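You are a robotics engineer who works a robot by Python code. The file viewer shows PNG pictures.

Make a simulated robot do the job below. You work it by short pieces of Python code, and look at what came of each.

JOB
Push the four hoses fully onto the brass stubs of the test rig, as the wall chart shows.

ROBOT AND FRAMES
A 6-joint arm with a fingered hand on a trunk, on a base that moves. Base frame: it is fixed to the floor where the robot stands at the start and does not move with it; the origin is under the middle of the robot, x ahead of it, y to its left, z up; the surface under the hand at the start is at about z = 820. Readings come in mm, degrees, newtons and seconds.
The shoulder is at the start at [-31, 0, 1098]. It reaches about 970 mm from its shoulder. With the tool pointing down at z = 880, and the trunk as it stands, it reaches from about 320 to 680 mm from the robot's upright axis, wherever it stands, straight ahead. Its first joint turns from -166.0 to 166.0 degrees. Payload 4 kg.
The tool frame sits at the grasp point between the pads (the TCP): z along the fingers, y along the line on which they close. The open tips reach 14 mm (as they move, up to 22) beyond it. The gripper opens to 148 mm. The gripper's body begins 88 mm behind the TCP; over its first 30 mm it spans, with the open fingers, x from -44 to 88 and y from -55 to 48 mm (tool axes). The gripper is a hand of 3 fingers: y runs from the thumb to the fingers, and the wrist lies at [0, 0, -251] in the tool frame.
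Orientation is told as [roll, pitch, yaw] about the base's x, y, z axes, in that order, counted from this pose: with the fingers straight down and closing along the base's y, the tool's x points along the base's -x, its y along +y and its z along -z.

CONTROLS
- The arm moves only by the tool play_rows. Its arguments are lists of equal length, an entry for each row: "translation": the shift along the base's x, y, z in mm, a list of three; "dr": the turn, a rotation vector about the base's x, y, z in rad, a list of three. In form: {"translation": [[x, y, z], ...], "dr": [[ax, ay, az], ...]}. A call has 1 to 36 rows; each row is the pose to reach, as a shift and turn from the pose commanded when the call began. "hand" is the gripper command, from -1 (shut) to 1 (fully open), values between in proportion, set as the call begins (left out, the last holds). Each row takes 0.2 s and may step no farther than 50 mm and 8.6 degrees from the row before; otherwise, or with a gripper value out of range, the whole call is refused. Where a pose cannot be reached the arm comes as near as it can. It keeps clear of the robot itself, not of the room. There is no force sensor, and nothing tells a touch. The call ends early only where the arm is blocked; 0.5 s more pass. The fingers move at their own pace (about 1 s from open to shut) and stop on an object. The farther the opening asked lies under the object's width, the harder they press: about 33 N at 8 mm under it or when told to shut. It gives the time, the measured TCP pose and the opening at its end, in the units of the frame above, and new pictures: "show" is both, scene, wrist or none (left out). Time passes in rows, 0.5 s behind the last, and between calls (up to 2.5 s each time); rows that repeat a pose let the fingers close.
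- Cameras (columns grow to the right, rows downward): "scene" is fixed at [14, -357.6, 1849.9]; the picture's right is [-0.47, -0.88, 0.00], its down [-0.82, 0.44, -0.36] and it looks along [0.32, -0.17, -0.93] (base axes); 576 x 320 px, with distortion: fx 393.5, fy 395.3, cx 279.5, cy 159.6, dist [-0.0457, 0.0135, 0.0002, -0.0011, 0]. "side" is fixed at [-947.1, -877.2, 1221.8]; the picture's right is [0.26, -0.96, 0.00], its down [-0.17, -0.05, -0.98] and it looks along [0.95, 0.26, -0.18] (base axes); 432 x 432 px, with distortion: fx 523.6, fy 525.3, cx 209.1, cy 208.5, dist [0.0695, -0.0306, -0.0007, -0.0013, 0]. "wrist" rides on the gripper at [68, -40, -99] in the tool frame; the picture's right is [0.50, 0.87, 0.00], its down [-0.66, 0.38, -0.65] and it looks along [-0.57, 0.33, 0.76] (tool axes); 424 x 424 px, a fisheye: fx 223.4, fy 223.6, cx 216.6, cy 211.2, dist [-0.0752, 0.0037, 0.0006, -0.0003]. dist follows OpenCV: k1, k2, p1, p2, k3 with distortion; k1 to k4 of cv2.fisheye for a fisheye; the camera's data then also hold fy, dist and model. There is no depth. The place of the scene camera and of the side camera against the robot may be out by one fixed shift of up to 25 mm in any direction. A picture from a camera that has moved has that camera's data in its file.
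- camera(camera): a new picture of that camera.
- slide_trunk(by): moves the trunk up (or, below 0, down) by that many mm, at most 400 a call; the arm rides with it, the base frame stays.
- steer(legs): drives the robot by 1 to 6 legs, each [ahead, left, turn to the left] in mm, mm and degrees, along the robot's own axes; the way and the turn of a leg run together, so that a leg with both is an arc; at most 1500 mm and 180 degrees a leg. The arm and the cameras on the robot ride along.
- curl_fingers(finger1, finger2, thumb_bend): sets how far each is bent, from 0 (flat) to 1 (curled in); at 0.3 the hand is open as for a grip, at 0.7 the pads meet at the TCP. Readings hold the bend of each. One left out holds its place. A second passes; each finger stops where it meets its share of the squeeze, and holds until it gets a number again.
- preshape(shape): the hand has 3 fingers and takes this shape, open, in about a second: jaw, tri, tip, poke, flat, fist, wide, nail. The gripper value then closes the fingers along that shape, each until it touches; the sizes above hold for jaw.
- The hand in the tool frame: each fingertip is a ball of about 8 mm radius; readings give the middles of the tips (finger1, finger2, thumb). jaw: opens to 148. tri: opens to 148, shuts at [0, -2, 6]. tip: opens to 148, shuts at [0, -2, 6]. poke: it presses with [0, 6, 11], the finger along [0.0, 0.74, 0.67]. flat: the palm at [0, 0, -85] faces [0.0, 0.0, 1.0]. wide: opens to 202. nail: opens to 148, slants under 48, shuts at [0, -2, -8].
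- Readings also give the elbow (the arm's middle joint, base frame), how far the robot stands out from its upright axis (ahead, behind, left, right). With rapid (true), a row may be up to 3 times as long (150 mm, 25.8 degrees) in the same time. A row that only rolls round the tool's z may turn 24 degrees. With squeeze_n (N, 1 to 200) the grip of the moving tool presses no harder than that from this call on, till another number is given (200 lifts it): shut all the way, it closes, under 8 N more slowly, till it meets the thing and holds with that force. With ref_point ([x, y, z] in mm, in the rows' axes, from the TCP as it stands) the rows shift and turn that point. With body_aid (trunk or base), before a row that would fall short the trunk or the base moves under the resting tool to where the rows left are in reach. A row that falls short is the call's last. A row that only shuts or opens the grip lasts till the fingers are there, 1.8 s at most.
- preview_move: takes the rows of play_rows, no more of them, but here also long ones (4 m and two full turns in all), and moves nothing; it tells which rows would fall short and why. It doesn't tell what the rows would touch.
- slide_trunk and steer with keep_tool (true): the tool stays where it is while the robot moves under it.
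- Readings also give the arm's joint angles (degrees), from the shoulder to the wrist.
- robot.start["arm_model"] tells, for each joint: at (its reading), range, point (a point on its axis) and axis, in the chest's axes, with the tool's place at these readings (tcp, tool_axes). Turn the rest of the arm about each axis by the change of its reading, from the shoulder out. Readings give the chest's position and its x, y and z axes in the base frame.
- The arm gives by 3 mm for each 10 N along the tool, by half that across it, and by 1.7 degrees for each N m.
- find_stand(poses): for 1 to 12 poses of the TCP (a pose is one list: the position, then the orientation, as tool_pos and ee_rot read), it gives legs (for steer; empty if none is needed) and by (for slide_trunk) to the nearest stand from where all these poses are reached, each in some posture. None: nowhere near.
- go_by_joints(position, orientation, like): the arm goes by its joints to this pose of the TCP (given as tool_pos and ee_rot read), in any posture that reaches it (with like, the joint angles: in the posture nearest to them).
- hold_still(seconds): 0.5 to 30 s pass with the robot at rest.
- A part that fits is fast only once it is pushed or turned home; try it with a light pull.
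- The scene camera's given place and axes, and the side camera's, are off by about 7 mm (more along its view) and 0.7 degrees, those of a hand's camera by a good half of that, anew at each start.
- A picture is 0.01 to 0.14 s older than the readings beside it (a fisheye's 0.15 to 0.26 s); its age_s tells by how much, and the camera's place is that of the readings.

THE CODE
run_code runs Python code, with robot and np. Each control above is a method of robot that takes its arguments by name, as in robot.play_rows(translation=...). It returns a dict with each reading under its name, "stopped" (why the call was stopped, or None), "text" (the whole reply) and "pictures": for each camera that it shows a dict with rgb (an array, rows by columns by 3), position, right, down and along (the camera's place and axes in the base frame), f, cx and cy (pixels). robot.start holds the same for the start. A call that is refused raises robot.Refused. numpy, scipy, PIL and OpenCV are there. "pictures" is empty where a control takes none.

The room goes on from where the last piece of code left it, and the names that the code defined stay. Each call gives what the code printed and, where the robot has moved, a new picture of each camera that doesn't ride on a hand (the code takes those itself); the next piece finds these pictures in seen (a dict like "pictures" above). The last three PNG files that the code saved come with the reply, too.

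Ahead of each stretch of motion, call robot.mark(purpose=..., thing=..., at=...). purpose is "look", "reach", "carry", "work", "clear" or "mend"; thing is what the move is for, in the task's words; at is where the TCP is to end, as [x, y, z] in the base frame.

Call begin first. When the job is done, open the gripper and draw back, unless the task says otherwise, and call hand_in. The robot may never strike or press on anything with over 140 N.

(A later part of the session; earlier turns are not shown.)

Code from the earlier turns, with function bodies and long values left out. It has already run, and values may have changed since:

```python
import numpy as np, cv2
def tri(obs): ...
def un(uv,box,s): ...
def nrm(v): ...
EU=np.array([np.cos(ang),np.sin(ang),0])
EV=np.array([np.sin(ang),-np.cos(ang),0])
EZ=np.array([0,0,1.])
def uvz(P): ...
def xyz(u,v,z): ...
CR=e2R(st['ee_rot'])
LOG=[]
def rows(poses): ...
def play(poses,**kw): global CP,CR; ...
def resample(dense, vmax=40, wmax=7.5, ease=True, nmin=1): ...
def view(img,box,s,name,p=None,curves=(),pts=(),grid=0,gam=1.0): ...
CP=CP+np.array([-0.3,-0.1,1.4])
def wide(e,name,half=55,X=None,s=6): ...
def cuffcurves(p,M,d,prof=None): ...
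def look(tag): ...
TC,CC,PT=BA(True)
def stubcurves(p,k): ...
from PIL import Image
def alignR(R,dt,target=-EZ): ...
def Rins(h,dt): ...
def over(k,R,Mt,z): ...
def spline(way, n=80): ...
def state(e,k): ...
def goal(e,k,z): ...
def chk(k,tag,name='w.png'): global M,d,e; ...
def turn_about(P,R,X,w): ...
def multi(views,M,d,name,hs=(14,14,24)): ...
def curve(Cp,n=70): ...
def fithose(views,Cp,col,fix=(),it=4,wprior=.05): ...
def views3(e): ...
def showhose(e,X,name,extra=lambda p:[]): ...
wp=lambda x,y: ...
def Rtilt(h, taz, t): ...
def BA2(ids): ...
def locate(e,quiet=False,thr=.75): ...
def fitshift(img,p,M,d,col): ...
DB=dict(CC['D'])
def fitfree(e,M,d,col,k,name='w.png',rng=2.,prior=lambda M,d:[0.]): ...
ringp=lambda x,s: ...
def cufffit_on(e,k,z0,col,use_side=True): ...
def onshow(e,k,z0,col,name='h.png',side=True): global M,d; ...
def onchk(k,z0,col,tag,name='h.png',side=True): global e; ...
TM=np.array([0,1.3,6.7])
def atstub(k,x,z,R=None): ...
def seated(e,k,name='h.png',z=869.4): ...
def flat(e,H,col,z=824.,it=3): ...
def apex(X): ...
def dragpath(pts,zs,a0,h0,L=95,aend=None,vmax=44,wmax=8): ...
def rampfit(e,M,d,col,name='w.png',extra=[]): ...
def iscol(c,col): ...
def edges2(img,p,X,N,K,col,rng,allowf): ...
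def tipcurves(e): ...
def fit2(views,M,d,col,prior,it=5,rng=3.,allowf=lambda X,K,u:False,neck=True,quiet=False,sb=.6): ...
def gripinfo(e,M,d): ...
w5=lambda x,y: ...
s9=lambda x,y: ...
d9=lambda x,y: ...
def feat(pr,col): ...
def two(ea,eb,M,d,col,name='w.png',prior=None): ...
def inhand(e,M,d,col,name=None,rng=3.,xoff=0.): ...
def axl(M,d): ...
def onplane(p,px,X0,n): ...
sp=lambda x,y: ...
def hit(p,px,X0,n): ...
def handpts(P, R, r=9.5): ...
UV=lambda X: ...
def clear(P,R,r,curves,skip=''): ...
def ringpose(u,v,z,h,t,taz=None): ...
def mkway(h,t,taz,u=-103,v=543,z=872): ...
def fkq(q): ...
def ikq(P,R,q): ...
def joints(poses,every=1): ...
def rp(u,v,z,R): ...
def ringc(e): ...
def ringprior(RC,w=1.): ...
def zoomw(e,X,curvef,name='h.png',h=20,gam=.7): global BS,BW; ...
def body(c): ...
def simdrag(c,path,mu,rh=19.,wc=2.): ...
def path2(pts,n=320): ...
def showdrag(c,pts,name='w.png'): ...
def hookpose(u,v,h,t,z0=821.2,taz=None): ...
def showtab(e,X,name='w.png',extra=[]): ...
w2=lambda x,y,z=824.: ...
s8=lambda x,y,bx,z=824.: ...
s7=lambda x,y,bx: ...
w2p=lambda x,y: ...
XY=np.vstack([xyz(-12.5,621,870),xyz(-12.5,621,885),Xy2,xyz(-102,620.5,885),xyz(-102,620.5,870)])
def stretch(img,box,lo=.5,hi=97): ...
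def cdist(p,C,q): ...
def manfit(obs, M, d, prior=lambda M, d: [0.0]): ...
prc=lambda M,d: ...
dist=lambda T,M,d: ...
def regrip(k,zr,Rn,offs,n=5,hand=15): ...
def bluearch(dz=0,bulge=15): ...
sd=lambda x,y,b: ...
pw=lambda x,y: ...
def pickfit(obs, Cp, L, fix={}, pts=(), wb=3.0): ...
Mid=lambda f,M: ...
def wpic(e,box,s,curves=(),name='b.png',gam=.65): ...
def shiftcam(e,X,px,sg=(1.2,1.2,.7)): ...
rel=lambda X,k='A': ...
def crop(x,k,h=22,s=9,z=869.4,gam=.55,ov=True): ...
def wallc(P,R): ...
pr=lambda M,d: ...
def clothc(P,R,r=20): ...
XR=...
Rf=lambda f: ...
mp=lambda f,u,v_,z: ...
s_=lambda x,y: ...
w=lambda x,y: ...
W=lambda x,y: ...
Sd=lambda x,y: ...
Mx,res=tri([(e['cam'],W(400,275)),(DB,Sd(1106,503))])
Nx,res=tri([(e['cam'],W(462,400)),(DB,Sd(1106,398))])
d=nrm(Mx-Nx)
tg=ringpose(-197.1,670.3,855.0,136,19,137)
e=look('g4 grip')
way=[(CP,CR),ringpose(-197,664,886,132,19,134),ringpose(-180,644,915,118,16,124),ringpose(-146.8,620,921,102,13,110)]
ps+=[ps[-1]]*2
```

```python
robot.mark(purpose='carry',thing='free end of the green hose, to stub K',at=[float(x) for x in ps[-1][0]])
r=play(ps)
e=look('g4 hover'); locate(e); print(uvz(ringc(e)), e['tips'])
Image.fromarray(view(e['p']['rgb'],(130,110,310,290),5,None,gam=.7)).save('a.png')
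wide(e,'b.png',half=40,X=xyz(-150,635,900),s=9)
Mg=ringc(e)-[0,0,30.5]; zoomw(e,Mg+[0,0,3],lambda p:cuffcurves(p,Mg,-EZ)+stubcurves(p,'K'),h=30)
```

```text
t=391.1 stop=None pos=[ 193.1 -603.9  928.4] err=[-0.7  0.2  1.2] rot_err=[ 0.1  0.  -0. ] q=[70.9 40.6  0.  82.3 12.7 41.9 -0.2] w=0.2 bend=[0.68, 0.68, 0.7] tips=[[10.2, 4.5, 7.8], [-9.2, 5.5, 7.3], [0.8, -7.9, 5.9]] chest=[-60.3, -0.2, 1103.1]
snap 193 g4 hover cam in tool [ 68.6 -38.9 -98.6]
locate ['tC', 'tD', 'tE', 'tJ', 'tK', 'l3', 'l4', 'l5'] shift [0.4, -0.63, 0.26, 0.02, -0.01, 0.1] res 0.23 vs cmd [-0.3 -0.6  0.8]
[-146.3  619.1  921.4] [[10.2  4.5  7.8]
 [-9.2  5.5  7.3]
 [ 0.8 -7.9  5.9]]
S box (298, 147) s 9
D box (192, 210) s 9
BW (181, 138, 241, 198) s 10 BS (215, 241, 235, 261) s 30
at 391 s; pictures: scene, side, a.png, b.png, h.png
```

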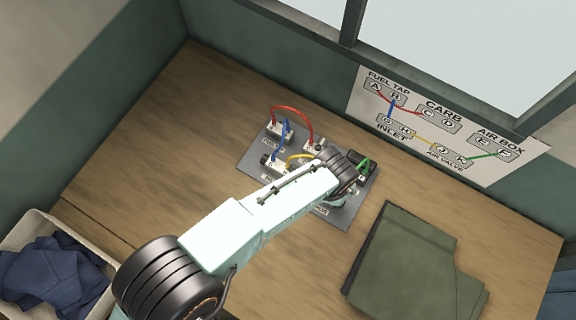

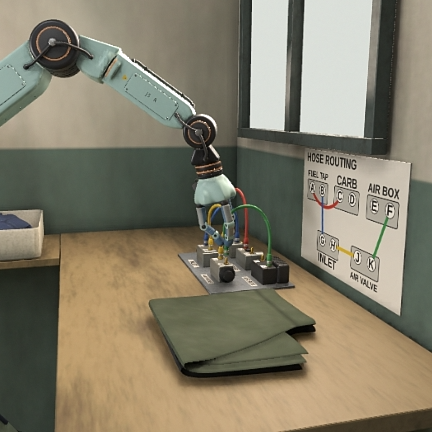

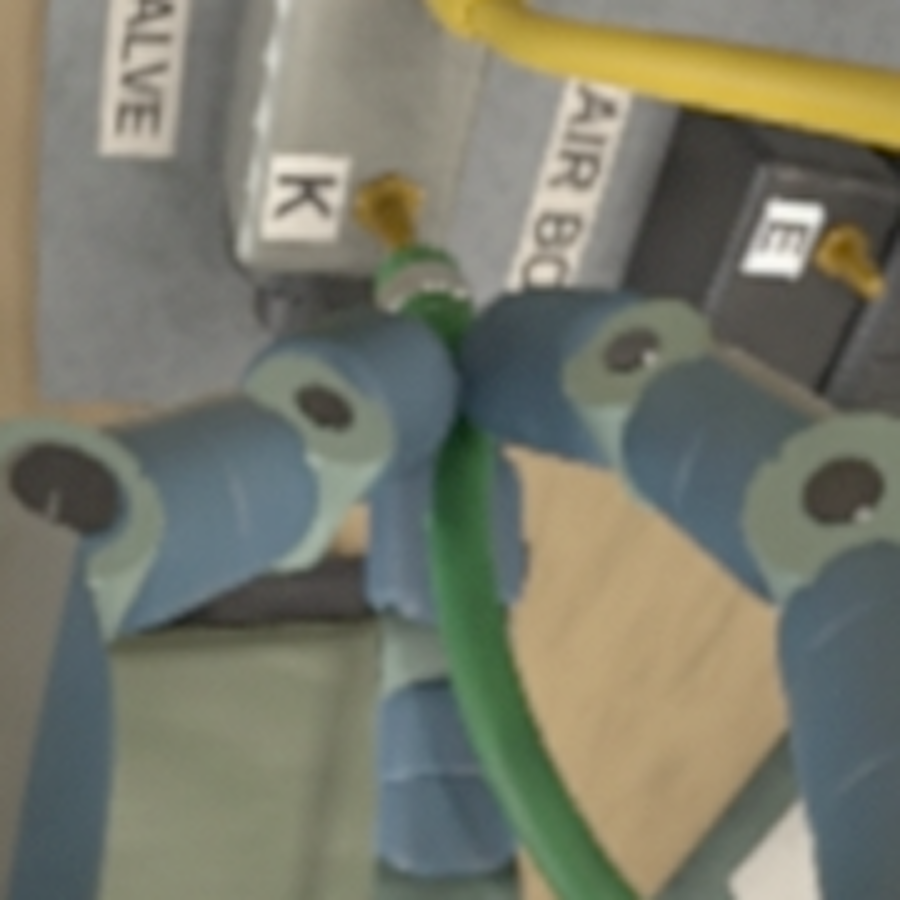

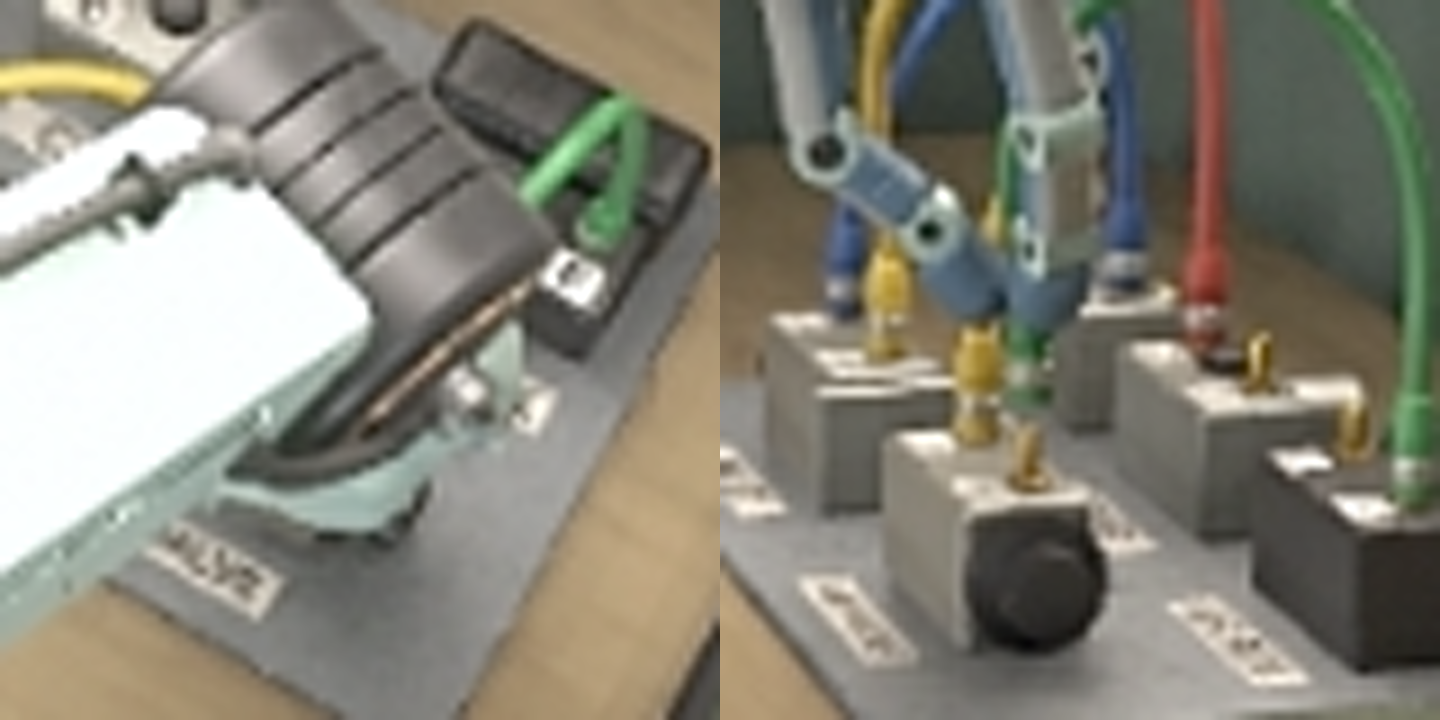

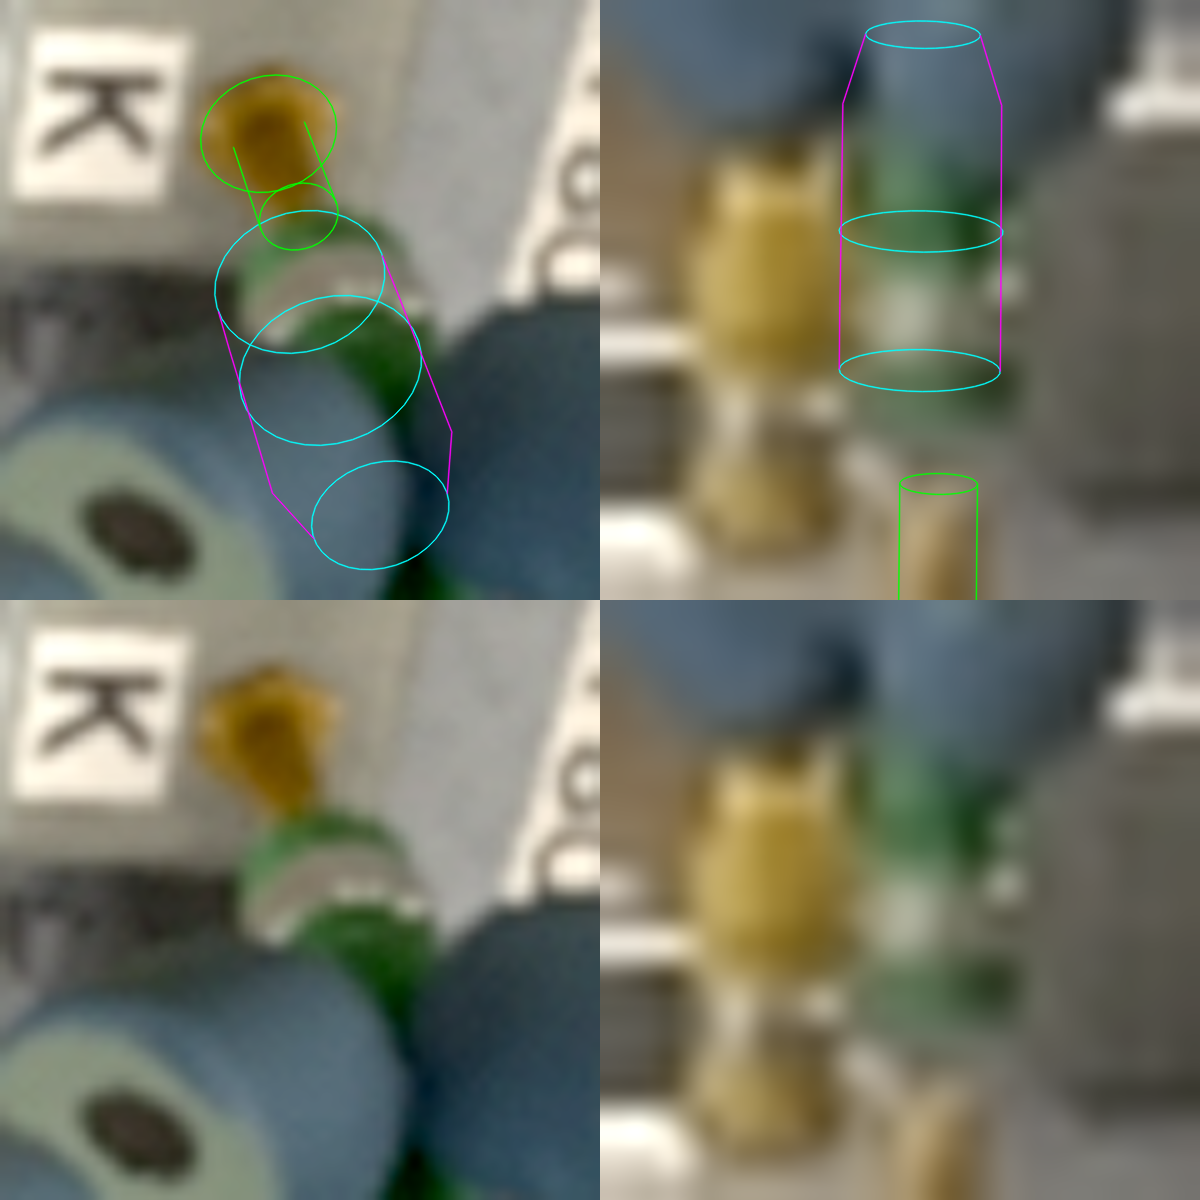

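```python
w=lambda x,y:un((x,y),BW,10); s_=lambda x,y:un((x-600,y),BS,30); c=e['cam']
obs=[(c,w(*q),('ring',0,6.2),.5) for q in [(241,285),(250,255),(275,228),(320,213),(365,219),(395,245)]]
obs+=[(c,w(*q),'sil',.5) for q in [(418,290),(436,335),(246,318)]]
obs+=[(c,w(*q),('ring',11,6.3),.8) for q in [(298,333),(330,306),(380,306)]]
obs+=[(DB,s_(936,245),('ax',11),.35),(DB,s_(935,398),('ax',0),.35)]
rc=ringc(e)
def prior(M,d):
    x=M-rc; x=x-d*(x@d); return list(x/2.0)
M,d=manfit(obs,Mg+xyz(0,1.5,-1.5),-EZ,prior)
Mt=e['R'].T@(M-e['P']); dt=e['R'].T@d; print(Mt,dt,'l',(M-rc)@d); state(e,'K')
zoomw(e,Mg+[0,0,3],lambda p:cuffcurves(p,M,d)+stubcurves(p,'K'),h=30)
```

```text
res [0.5, 0.0, -0.4, -0.1, 0.2, 0.6, -0.2, -0.5, -0.5, 1.0, -0.0, 0.6, 1.2, 0.1, 1.1, -1.4, -0.1, -1.2, -0.0] sd uvz [0.4 0.3 0.5]
[-0.3 -4.2 38.2] [-0.  -0.2  1. ] l 31.55055433661788
mouth-stub [-0.73, 0.39, 8.08] z 889.8 dir [0.027, 0.005, -1.0]
BW (181, 138, 241, 198) s 10 BS (215, 241, 235, 261) s 30
at 391 s; pictures: h.png
```

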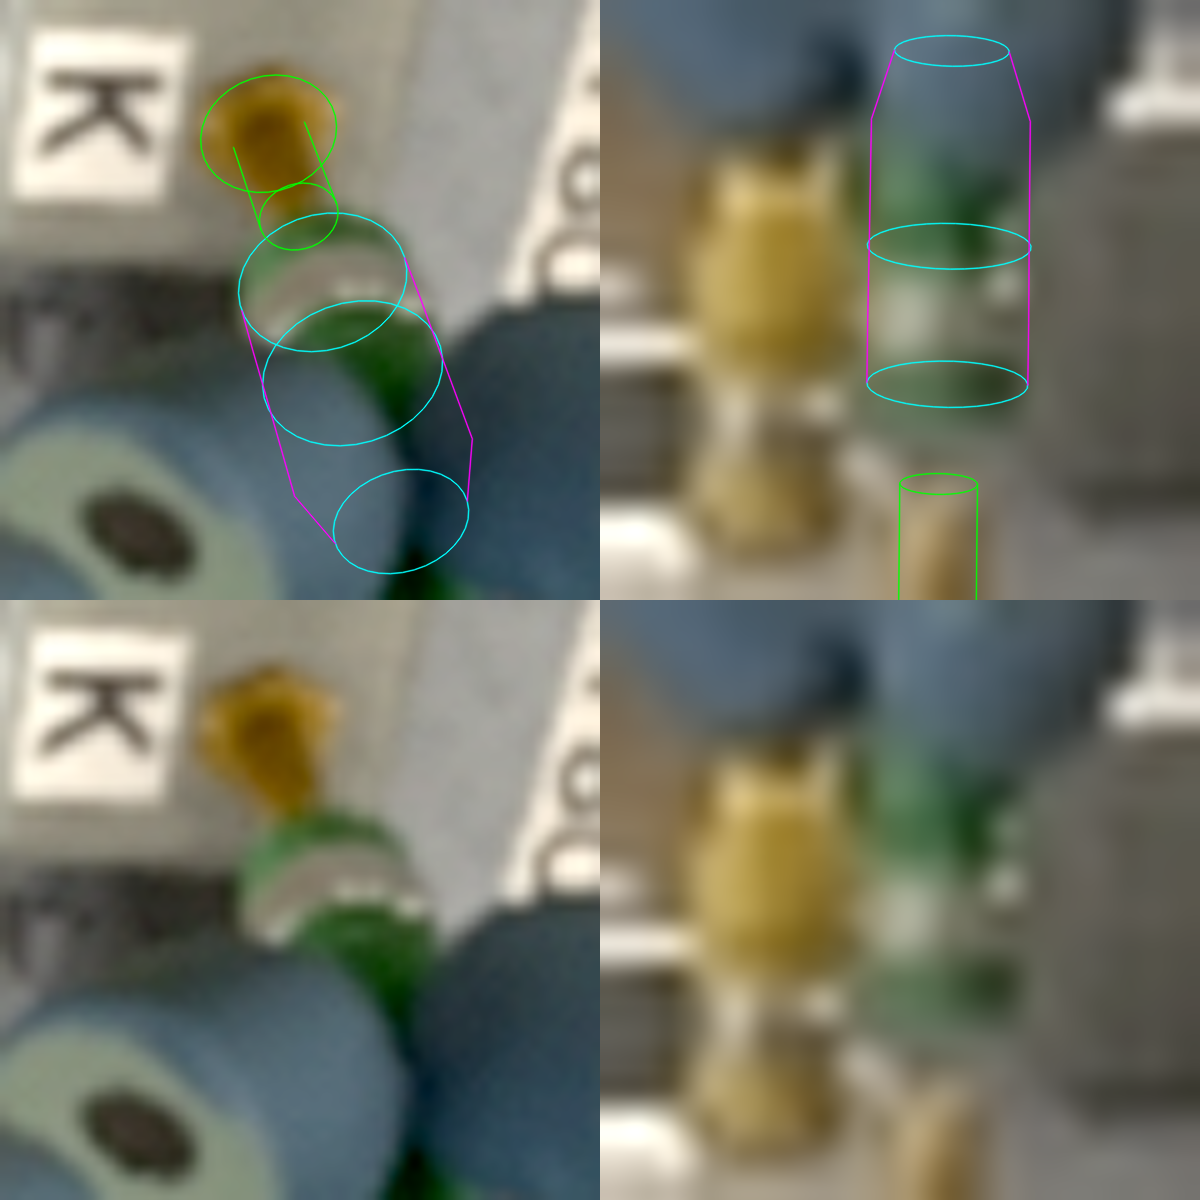

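```python
P0=CP.copy(); dl=xyz(0.9,-0.2,0)
ps=[(P0+dl*f+[0,0,-z],CR) for f,z in ((.6,1.5),(1,3.5),(1,5.5),(1,7.5),(1,9.5),(1,11.5),(1,12.5),(1,12.5),(1,12.5))]
robot.mark(purpose='work',thing='free end of the green hose, onto stub K',at=[float(x) for x in ps[-1][0]])
r=play(ps)
e=look('g4 hook'); locate(e); print(rel(ringc(e),'K'), e['tips']); M,d=state(e,'K')
zoomw(e,M+[0,0,6],lambda p:cuffcurves(p,M,d)+stubcurves(p,'K'),h=30)
```

```text
t=393.0 stop=None pos=[ 196.5 -603.2  917.9] err=[2.1 0.2 3.2] rot_err=[ 0.  -0.1  0.1] q=[70.5 41.2  0.  82.8 13.  40.5 -0.3] w=0.2 bend=[0.68, 0.68, 0.7] tips=[[10.2, 4.5, 7.8], [-9.2, 5.5, 7.3], [-0.8, -7.2, 6.2]] chest=[-60.4, 0.3, 1103.1]
snap 194 g4 hook cam in tool [  67.2  -39.4 -100.2]
locate ['tC', 'tD', 'tE', 'tJ', 'tK', 'l3', 'l4'] shift [0.27, -0.03, 0.38, 0.04, -0.0, 0.03] res 0.23 vs cmd [ 1.9 -0.4  4. ]
[2.1, -1.7, 912.0] [[10.2  4.5  7.8]
 [-9.2  5.5  7.3]
 [-0.8 -7.2  6.2]]
mouth-stub [2.33, 0.44, -1.18] z 880.5 dir [0.028, 0.008, -1.0]
BW (184, 140, 244, 200) s 10 BS (215, 244, 235, 264) s 30
at 393 s; pictures: scene, side, h.png
```

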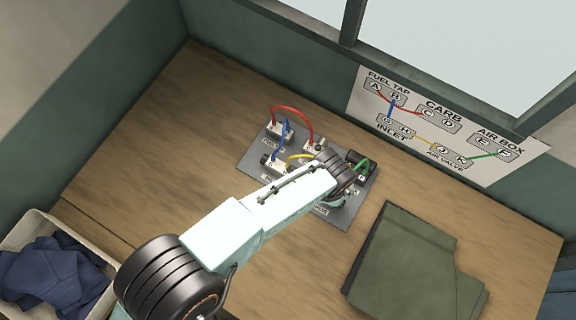

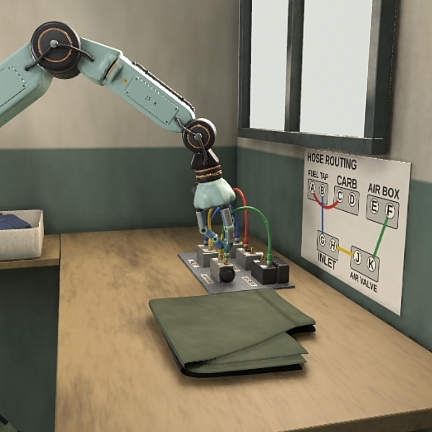

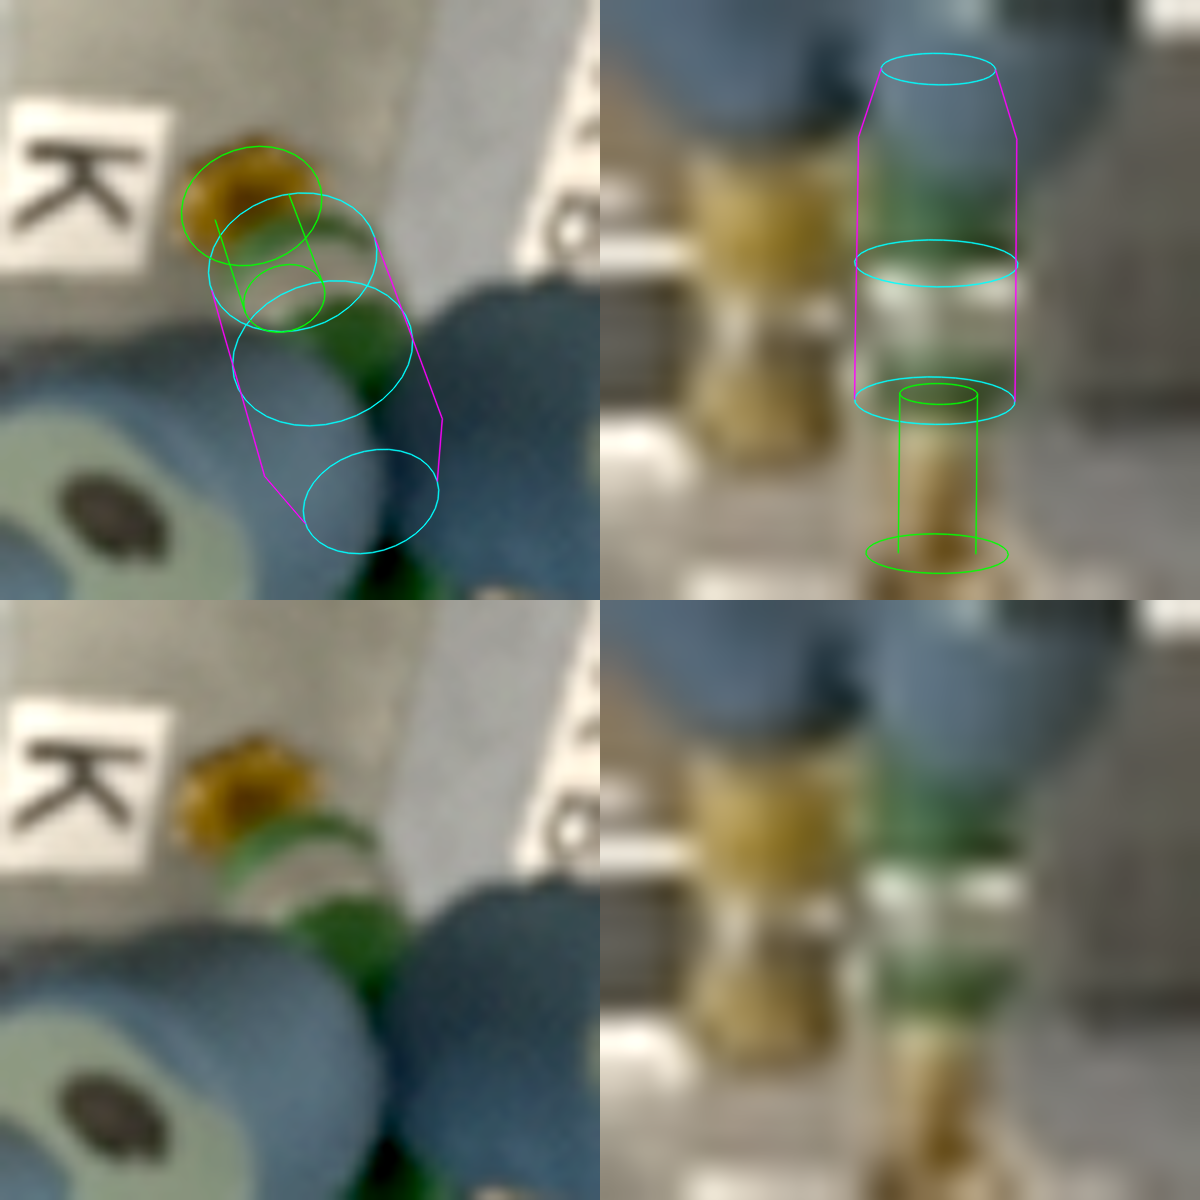

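```python
c=e['cam']
obs=[(c,w(*q),('ring',0,6.2),.5) for q in [(222,280),(235,250),(265,224),(310,212),(350,220),(378,243)]]
obs+=[(c,w(*q),'sil',.5) for q in [(398,290),(415,330),(228,305)]]
obs+=[(c,w(*q),('ring',11,6.3),.8) for q in [(285,325),(320,302),(365,300)]]
obs+=[(DB,s_(943,250),('ax',11),.35),(DB,s_(942,392),('ax',0),.35)]
rc=ringc(e)
M,d=manfit(obs,M,-EZ,prior)
Mt=e['R'].T@(M-e['P']); dt=e['R'].T@d; print(Mt,dt,'l',(M-rc)@d); state(e,'K')
for i,L in enumerate(LOG):
    if any(k in L['tag'] for k in('hook','push','pull','home','press')) and 'P' in L:
        rcx=ringc(L); k=min([k for k in PT if len(k)==1],key=lambda k:np.linalg.norm((PT[k]-rcx)[:2]))
        print(i,L['tag'],k,'ring',rel(rcx,k),'cmd',rel(L['CP']+L['CR']@TM,k),'err',uvz(L['MP']-L['CP']).round(1),'tilt %.0f'%np.degrees(np.arccos(-L['CR'][2,2])))
```

```text
res [-0.1, -0.1, -0.2, -0.0, 0.3, 0.5, 0.3, -0.4, -0.9, 1.0, -0.0, -0.2, 0.3, -0.1, 0.7, -0.5, 0.0, -1.1, 0.0] sd uvz [0.4 0.2 0.5]
[-0.8 -2.8 37.3] [-0.  -0.2  1. ] l 30.329538239407754
mouth-stub [1.48, 1.38, 0.07] z 881.8 dir [0.017, 0.038, -0.999]
49 pushC C ring [-1.9, -1.1, 899.1] cmd [-1.6, -0.1, 888.5] err [-0.3 -1.7  8.8] tilt 31
50 pushC2 C ring [-0.5, -1.6, 895.0] cmd [0.9, -0.6, 885.5] err [-0.8 -2.4  8.4] tilt 31
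51 pushC3 C ring [-1.2, -1.4, 894.2] cmd [0.9, -0.6, 882.5] err [-1.3 -1.8 10.4] tilt 31
52 pullC C ring [-0.5, -1.9, 896.5] cmd [-0.1, -1.4, 895.4] err [-1.   0.2  0.8] tilt 31
53 pullC2 C ring [-0.2, -2.4, 897.4] cmd [-0.1, -1.4, 897.9] err [-0.4 -0.8 -1.3] tilt 31
65 A_push A ring [1.2, -0.4, 895.2] cmd [1.1, 1.2, 882.8] err [ 0.3  1.4 10.3] tilt 19
66 A_pull A ring [2.1, -1.0, 897.4] cmd [1.1, 0.9, 898.1] err [-0.7  0.9 -0.3] tilt 19
94 y Jpush J ring [1.3, -0.2, 895.3] cmd [-1.6, 0.1, 882.3] err [ 3.4  1.  11.7] tilt 26
95 y Jpull J ring [2.3, -1.4, 898.4] cmd [-0.3, -0.1, 897.6] err [ 2.  -0.1  0.9] tilt 26
96 y Jpull2 J ring [2.2, -1.7, 898.7] cmd [-0.3, -0.1, 900.1] err [ 1.1 -0.9 -0.4] tilt 26
102 y2 hook H ring [6.3, -1.3, 911.1] cmd [5.0, -0.3, 910.1] err [-0.2  0.8 -1.1] tilt 7
104 y Hpush H ring [-0.5, 0.4, 895.9] cmd [-2.3, 1.9, 885.6] err [1.8 0.3 8.1] tilt 7
105 y Hpush2 H ring [-0.2, 0.5, 895.4] cmd [-2.3, 1.9, 881.6] err [ 2.   0.6 10.8] tilt 7
106 y Hpull H ring [-0.9, -0.1, 898.7] cmd [-2.3, 1.9, 898.1] err [ 1.4  0.7 -0.2] tilt 7
107 y Hpull2 H ring [-0.7, -0.4, 899.3] cmd [-2.3, 1.9, 900.9] err [ 0.3  0.6 -1.8] tilt 7
126 b Gpush G ring [0.6, 3.1, 900.5] cmd [0.0, 0.5, 883.9] err [ 3.8  0.9 14.6] tilt 25
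128 b Gpush2 G ring [1.0, -4.9, 895.0] cmd [-1.1, -4.9, 881.9] err [ 2.7 -0.6 10.6] tilt 25
129 b Gpull G ring [1.4, -4.6, 899.2] cmd [-0.3, -2.9, 898.9] err [1.4 0.  0.6] tilt 25
131 b Gpush3 G ring [-0.0, 0.0, 895.4] cmd [-0.6, 1.6, 884.3] err [ 1.8 -1.4  9.6] tilt 25
132 b Gpull2 G ring [-0.0, -1.2, 899.9] cmd [-0.0, 0.6, 902.3] err [ 0.9  0.3 -1.7] tilt 25
139 b Bpush B ring [0.2, 0.8, 896.6] cmd [-0.2, 1.8, 885.4] err [ 0.6  0.5 13.3] tilt 6
140 b Bpull B ring [-0.0, -1.0, 901.8] cmd [-0.2, 1.4, 903.9] err [ 1.6 -0.1 -1.1] tilt 6
148 r3 hook A ring [14.2, -12.5, 944.8] cmd [13.0, -10.7, 944.8] err [ 2.5 -0.5  0.1] tilt 24
152 r3 push A ring [0.8, 0.4, 897.8] cmd [-0.1, 2.1, 885.0] err [ 3.8  0.6 11.7] tilt 18
153 r3 pull A ring [1.5, 0.8, 902.7] cmd [-0.1, 1.6, 903.5] err [1.7 1.1 0.2] tilt 18
175 g Fpush F ring [0.5, 1.1, 896.3] cmd [-2.3, 3.7, 884.0] err [ 3.   0.3 11.3] tilt 21
176 g Fpull F ring [0.7, 0.8, 900.5] cmd [-1.8, 3.4, 902.5] err [ 1.2  0.4 -1.5] tilt 21
183 g2 hook K ring [-1.0, -0.7, 912.3] cmd [-2.6, -0.3, 910.2] err [-0.4 -0.1  1.8] tilt 19
194 g4 hook K ring [2.1, -1.7, 912.0] cmd [0.2, -1.0, 908.5] err [1.9 0.9 3.2] tilt 13
at 393 s; pictures: none, as the robot has not moved
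```

```python
P0=CP.copy(); dl=xyz(-2.0,1.6,0)
ps=[(P0+dl*f+[0,0,-z],CR) for f,z in ((.5,.7),(.9,2),(1,4),(1,6.5),(1,9),(1,11),(1,12),(1,12),(1,12))]
robot.mark(purpose='work',thing='free end of the green hose, onto stub K',at=[float(x) for x in P0+dl+[0,0,-24]])
r=play(ps)
e=look('g4 push1'); locate(e); print(rel(ringc(e),'K'), e['tips']); M,d=state(e,'K')
zoomw(e,M+[0,0,6],lambda p:cuffcurves(p,M,d)+stubcurves(p,'K'),h=30)
```

```text
t=394.9 stop=None pos=[ 194.4 -605.8  909.2] err=[0.8 0.  6.5] rot_err=[-0.1 -0.1  0.1] q=[70.6 42.4  0.  82.3 13.2 39.7 -0.7] w=0.2 bend=[0.68, 0.68, 0.7] tips=[[9.5, 6.2, 8.0], [-9.2, 5.5, 7.3], [-0.8, -7.2, 6.2]] chest=[-61.0, 0.6, 1103.9]
snap 195 g4 push1 cam in tool [ 67.7 -40.1 -99. ]
locate ['tC', 'tD', 'tE', 'tJ', 'tK', 'l3', 'l4'] shift [0.88, -0.65, -0.04, 0.06, -0.02, 0.01] res 0.26 vs cmd [1.  0.3 6.7]
[-1.2, 1.2, 902.7] [[ 9.5  6.2  8. ]
 [-9.2  5.5  7.3]
 [-0.8 -7.2  6.2]]
mouth-stub [-1.44, 3.82, -9.26] z 872.4 dir [0.017, 0.04, -0.999]
BW (185, 142, 245, 202) s 10 BS (217, 248, 237, 268) s 30
at 395 s; pictures: scene, side, h.png
```

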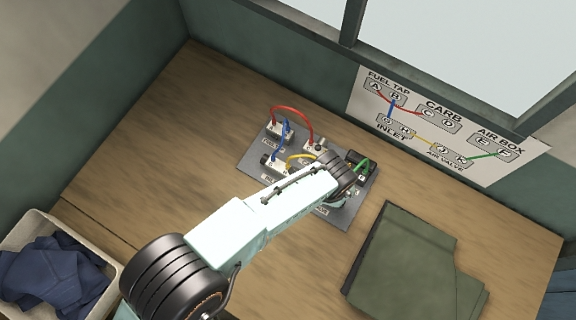

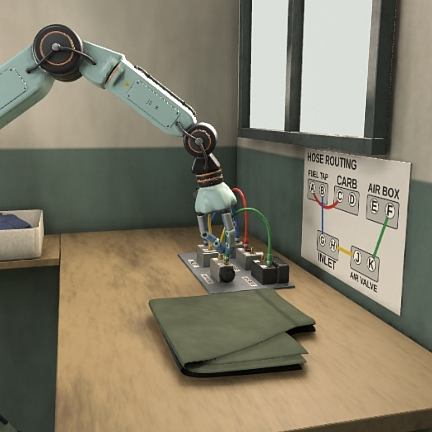

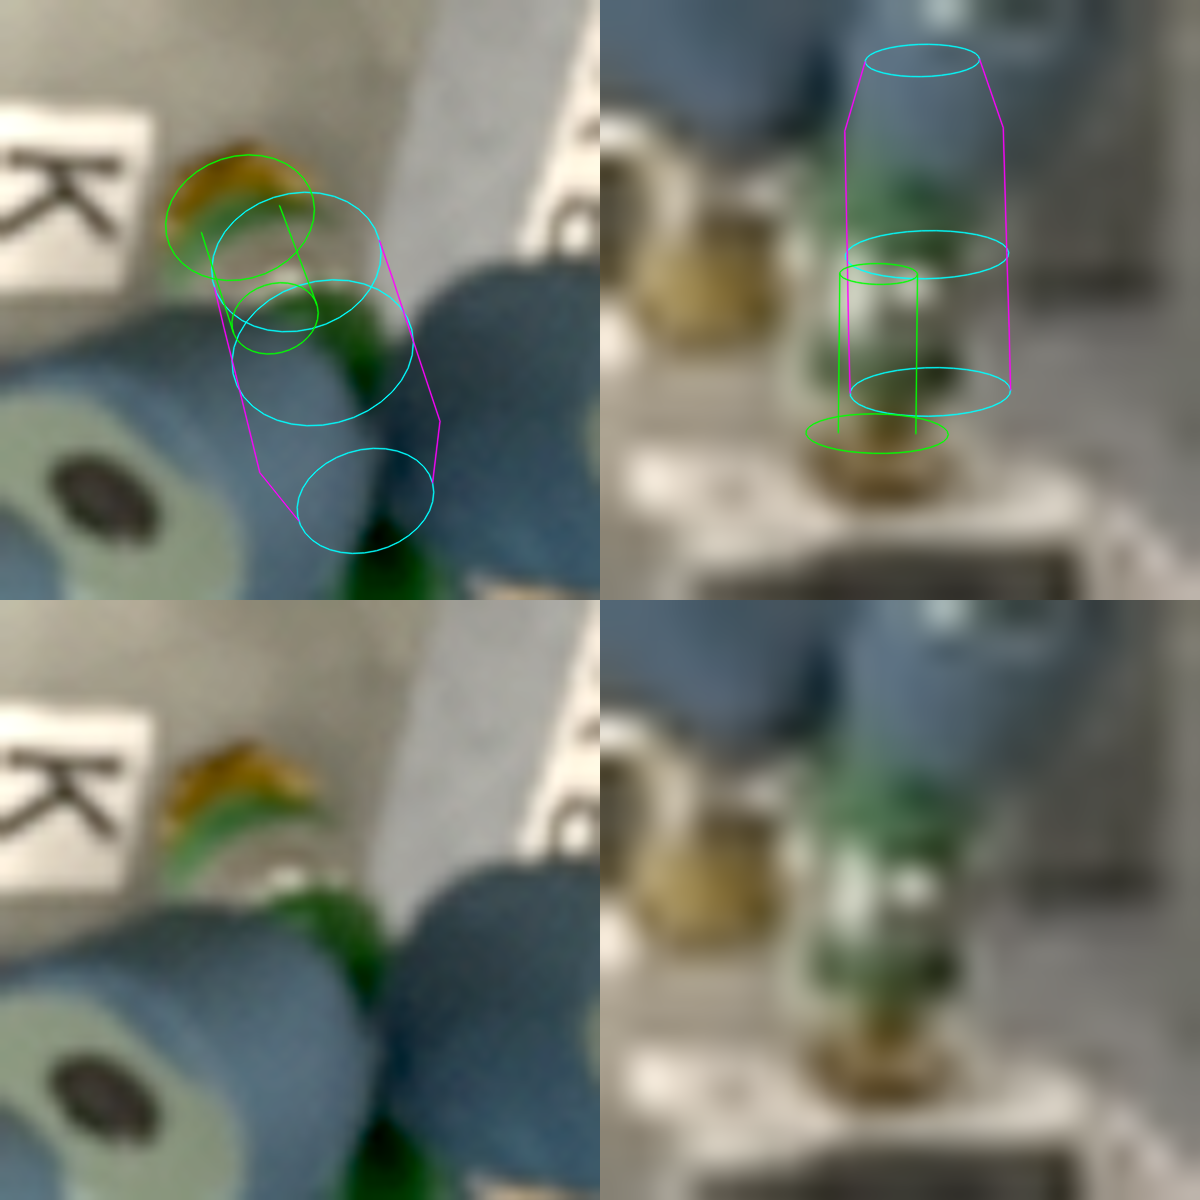

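```python
P0=CP.copy(); dl=xyz(0.6,-0.8,0)
ps=[(P0+dl*f+[0,0,-z],CR) for f,z in ((.5,1.5),(1,4),(1,6.5),(1,9),(1,11),(1,12),(1,12),(1,12))]
r=play(ps)
e=look('g4 Kpush'); locate(e); print(rel(ringc(e),'K'), e['tips']); seated(e,'K')
```

```text
t=396.6 stop=None pos=[ 194.3 -603.5  902.1] err=[ 0.6  1.3 11.4] rot_err=[-0.3 -0.4 -0. ] q=[70.5 42.9  0.  82.9 13.5 38.6 -0.9] w=0.2 bend=[0.68, 0.68, 0.7] tips=[[9.8, 5.9, 7.2], [-9.5, 6.2, 7.6], [-0.8, -7.2, 6.2]] chest=[-61.7, 1.7, 1102.5]
snap 196 g4 Kpush cam in tool [ 67.9 -38.7 -99.9]
locate ['tC', 'tD', 'tE', 'tJ', 'l3', 'l4'] shift [0.97, -0.72, 0.36, 0.04, -0.01, 0.06] res 0.19 vs cmd [ 1.  -0.6 11.8]
[-0.5, -0.4, 896.1] [[ 9.8  5.9  7.2]
 [-9.5  6.2  7.6]
 [-0.8 -7.2  6.2]]
toolpose vs cmd [ 0.6 -0.6 11.4] tips-stub [[7.7, 6.8, 897.3], [-10.7, 1.0, 896.2], [1.9, -8.9, 894.8]]
at 397 s; pictures: scene, side, h.png
```

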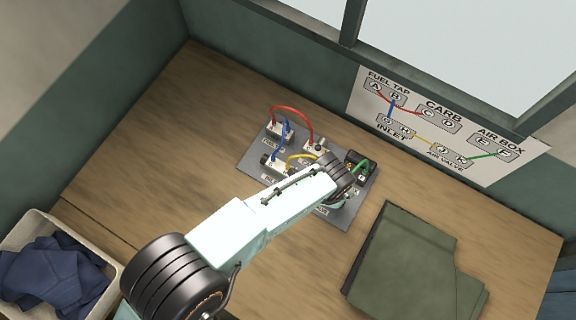

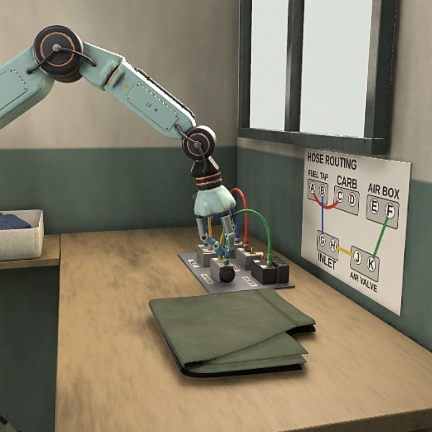

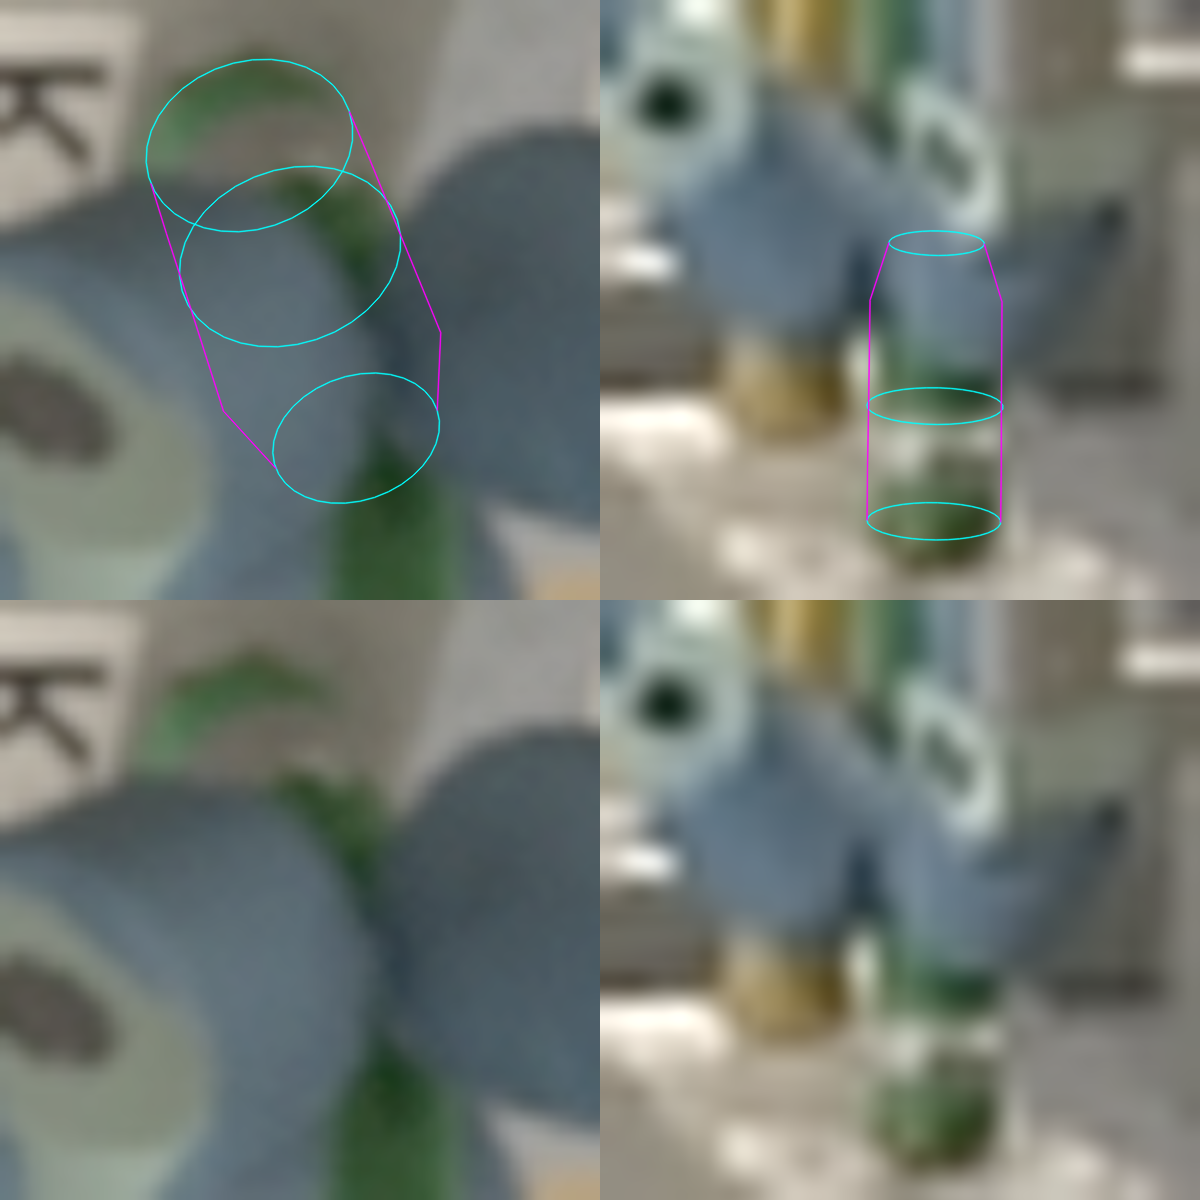

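```python
P0=CP.copy(); dl=xyz(0.3,-0.3,0)
ps=[(P0+dl*f+[0,0,z],CR) for f,z in ((.2,3),(.6,8),(1,13),(1,16.5),(1,18.5),(1,18.5),(1,18.5))]
robot.mark(purpose='work',thing='green hose on stub K, light pull to check',at=[float(x) for x in ps[-1][0]])
r=play(ps)
e=look('g4 Kpull'); locate(e); print(rel(ringc(e),'K'), e['tips']); seated(e,'K')
```

```text
t=398.5 stop=None pos=[ 195.6 -604.7  907.5] err=[ 1.8 -0.3 -1.7] rot_err=[0.2 0.  0. ] q=[70.5 42.2  0.  82.6 13.1 39.9 -0.5] w=0.2 bend=[0.68, 0.68, 0.7] tips=[[10.5, 4.6, 8.4], [-9.4, 5.0, 8.4], [0.1, -7.9, 5.6]] chest=[-59.4, -0.6, 1102.1]
snap 197 g4 Kpull cam in tool [ 67.4 -40.2 -99.6]
locate ['tC', 'tD', 'tE', 'tJ', 'tK', 'l3', 'l4'] shift [-0.54, -0.26, 0.84, 0.06, 0.0, 0.06] res 0.2 vs cmd [ 0.9 -0.2 -0.9]
[0.6, -1.1, 901.2] [[10.5  4.6  8.4]
 [-9.4  5.   8.4]
 [ 0.1 -7.9  5.6]]
toolpose vs cmd [ 1.5  1.  -1.7] tips-stub [[8.9, 6.1, 901.6], [-10.1, 0.1, 901.0], [3.2, -9.3, 901.2]]
at 398 s; pictures: scene, side, h.png
```

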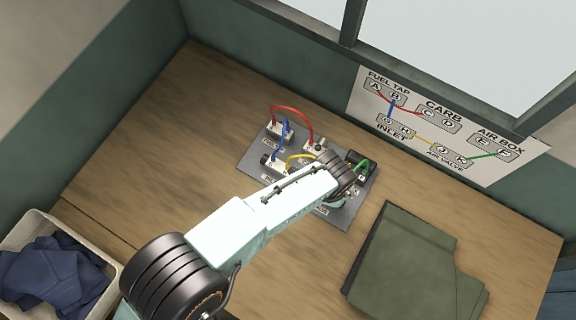

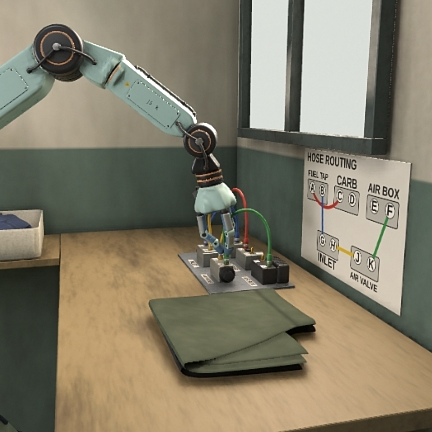

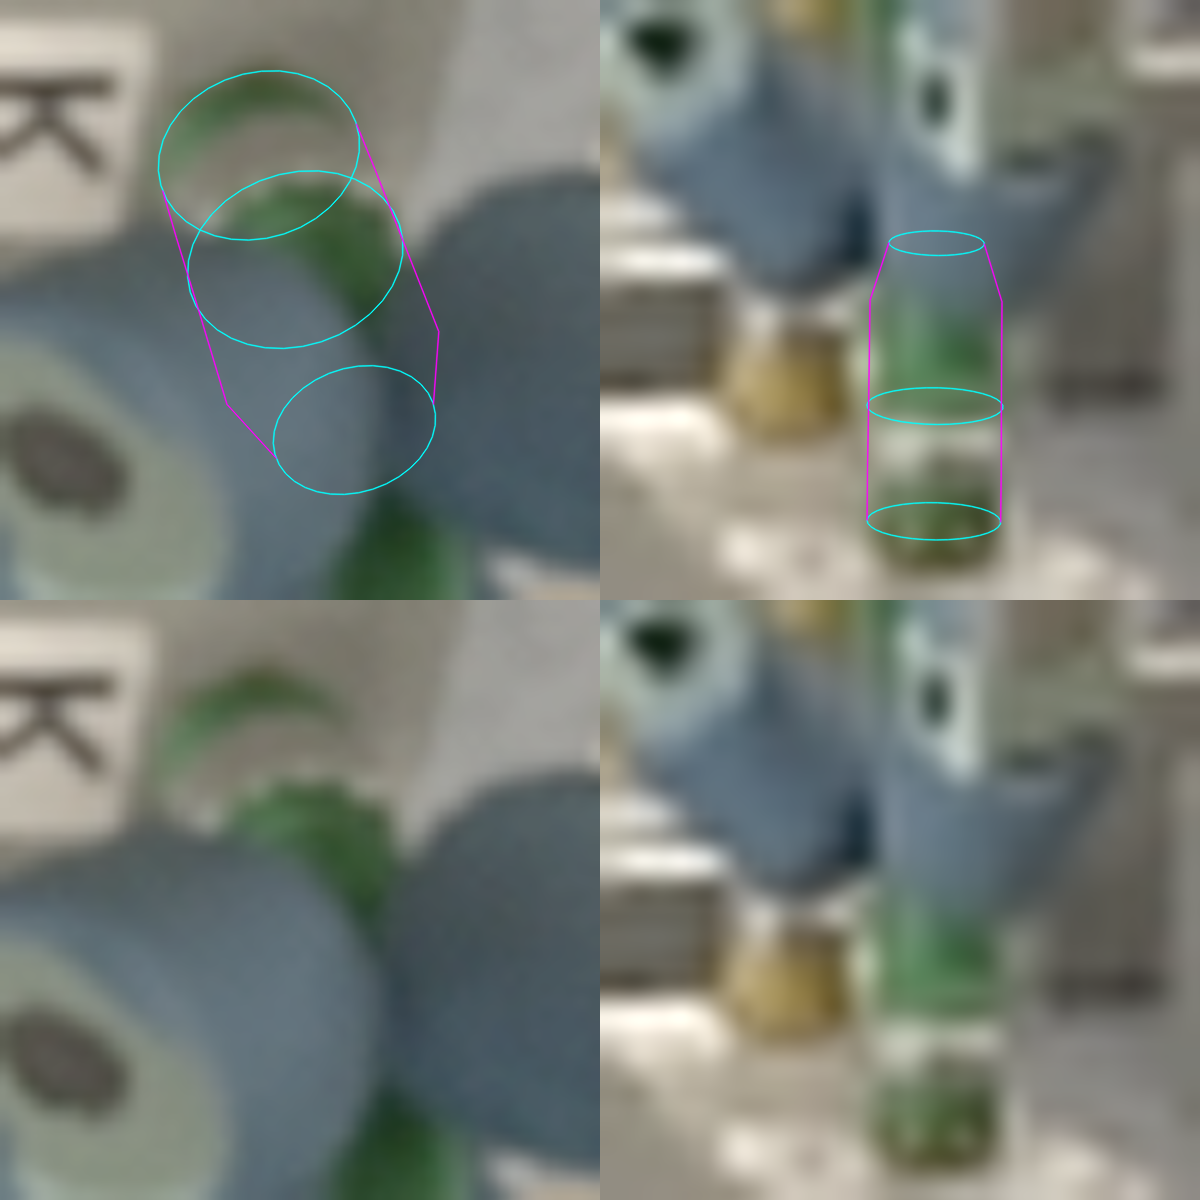

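```python
import types
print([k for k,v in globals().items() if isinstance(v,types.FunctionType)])
print(XY.shape, uvz(XY[0]),uvz(XY[-1]), XY[:,2].max(), np.linalg.norm(np.diff(XY,axis=0),axis=1).sum())
print(np.round(UV(XY)[::max(1,len(XY)//16)]))
print(np.linalg.norm((PT['F']-PT['K'])[:2]),np.linalg.norm((PT['H']-PT['J'])[:2]))
wide(e,'b.png',half=55,X=xyz(-150,650,930),s=6)
Image.fromarray(view(e['p']['rgb'],(0,0,424,424),2,None,e['cam'],[(XY,2)],gam=.7)).save('a.png')
```

```text
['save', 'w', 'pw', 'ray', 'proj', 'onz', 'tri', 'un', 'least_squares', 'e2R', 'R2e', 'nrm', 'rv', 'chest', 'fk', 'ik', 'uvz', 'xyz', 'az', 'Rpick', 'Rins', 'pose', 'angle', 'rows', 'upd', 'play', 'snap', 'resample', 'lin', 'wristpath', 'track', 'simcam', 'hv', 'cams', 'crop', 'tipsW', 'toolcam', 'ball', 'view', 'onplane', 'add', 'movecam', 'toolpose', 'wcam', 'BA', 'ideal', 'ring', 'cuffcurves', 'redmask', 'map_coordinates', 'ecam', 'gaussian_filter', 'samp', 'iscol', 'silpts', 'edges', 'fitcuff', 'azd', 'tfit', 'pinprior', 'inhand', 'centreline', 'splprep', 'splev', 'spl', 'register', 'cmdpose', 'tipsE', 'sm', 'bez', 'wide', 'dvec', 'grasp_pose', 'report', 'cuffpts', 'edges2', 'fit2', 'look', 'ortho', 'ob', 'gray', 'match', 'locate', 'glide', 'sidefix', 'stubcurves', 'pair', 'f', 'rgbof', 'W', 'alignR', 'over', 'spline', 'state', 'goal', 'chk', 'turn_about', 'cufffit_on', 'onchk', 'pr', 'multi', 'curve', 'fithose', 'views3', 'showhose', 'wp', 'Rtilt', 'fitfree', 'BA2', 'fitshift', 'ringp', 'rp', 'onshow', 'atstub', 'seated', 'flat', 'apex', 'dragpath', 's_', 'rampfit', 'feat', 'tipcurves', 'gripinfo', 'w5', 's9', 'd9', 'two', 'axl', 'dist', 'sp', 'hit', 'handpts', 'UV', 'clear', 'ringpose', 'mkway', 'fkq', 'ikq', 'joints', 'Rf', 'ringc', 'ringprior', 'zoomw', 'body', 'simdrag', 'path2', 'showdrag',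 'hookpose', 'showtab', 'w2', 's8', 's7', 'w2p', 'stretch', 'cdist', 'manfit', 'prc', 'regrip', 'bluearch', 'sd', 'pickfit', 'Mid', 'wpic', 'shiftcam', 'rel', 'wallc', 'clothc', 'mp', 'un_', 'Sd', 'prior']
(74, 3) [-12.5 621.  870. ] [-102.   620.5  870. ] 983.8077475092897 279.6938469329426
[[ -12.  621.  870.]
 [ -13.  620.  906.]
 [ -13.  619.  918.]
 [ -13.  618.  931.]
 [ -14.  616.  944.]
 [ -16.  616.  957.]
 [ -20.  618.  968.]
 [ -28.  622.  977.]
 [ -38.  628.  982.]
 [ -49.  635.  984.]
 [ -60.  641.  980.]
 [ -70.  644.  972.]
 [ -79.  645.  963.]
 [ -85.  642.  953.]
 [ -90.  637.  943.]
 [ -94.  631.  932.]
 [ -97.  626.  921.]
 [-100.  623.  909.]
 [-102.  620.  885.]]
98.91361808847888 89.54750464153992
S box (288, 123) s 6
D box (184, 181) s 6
at 398 s; pictures: b.png, a.png
```

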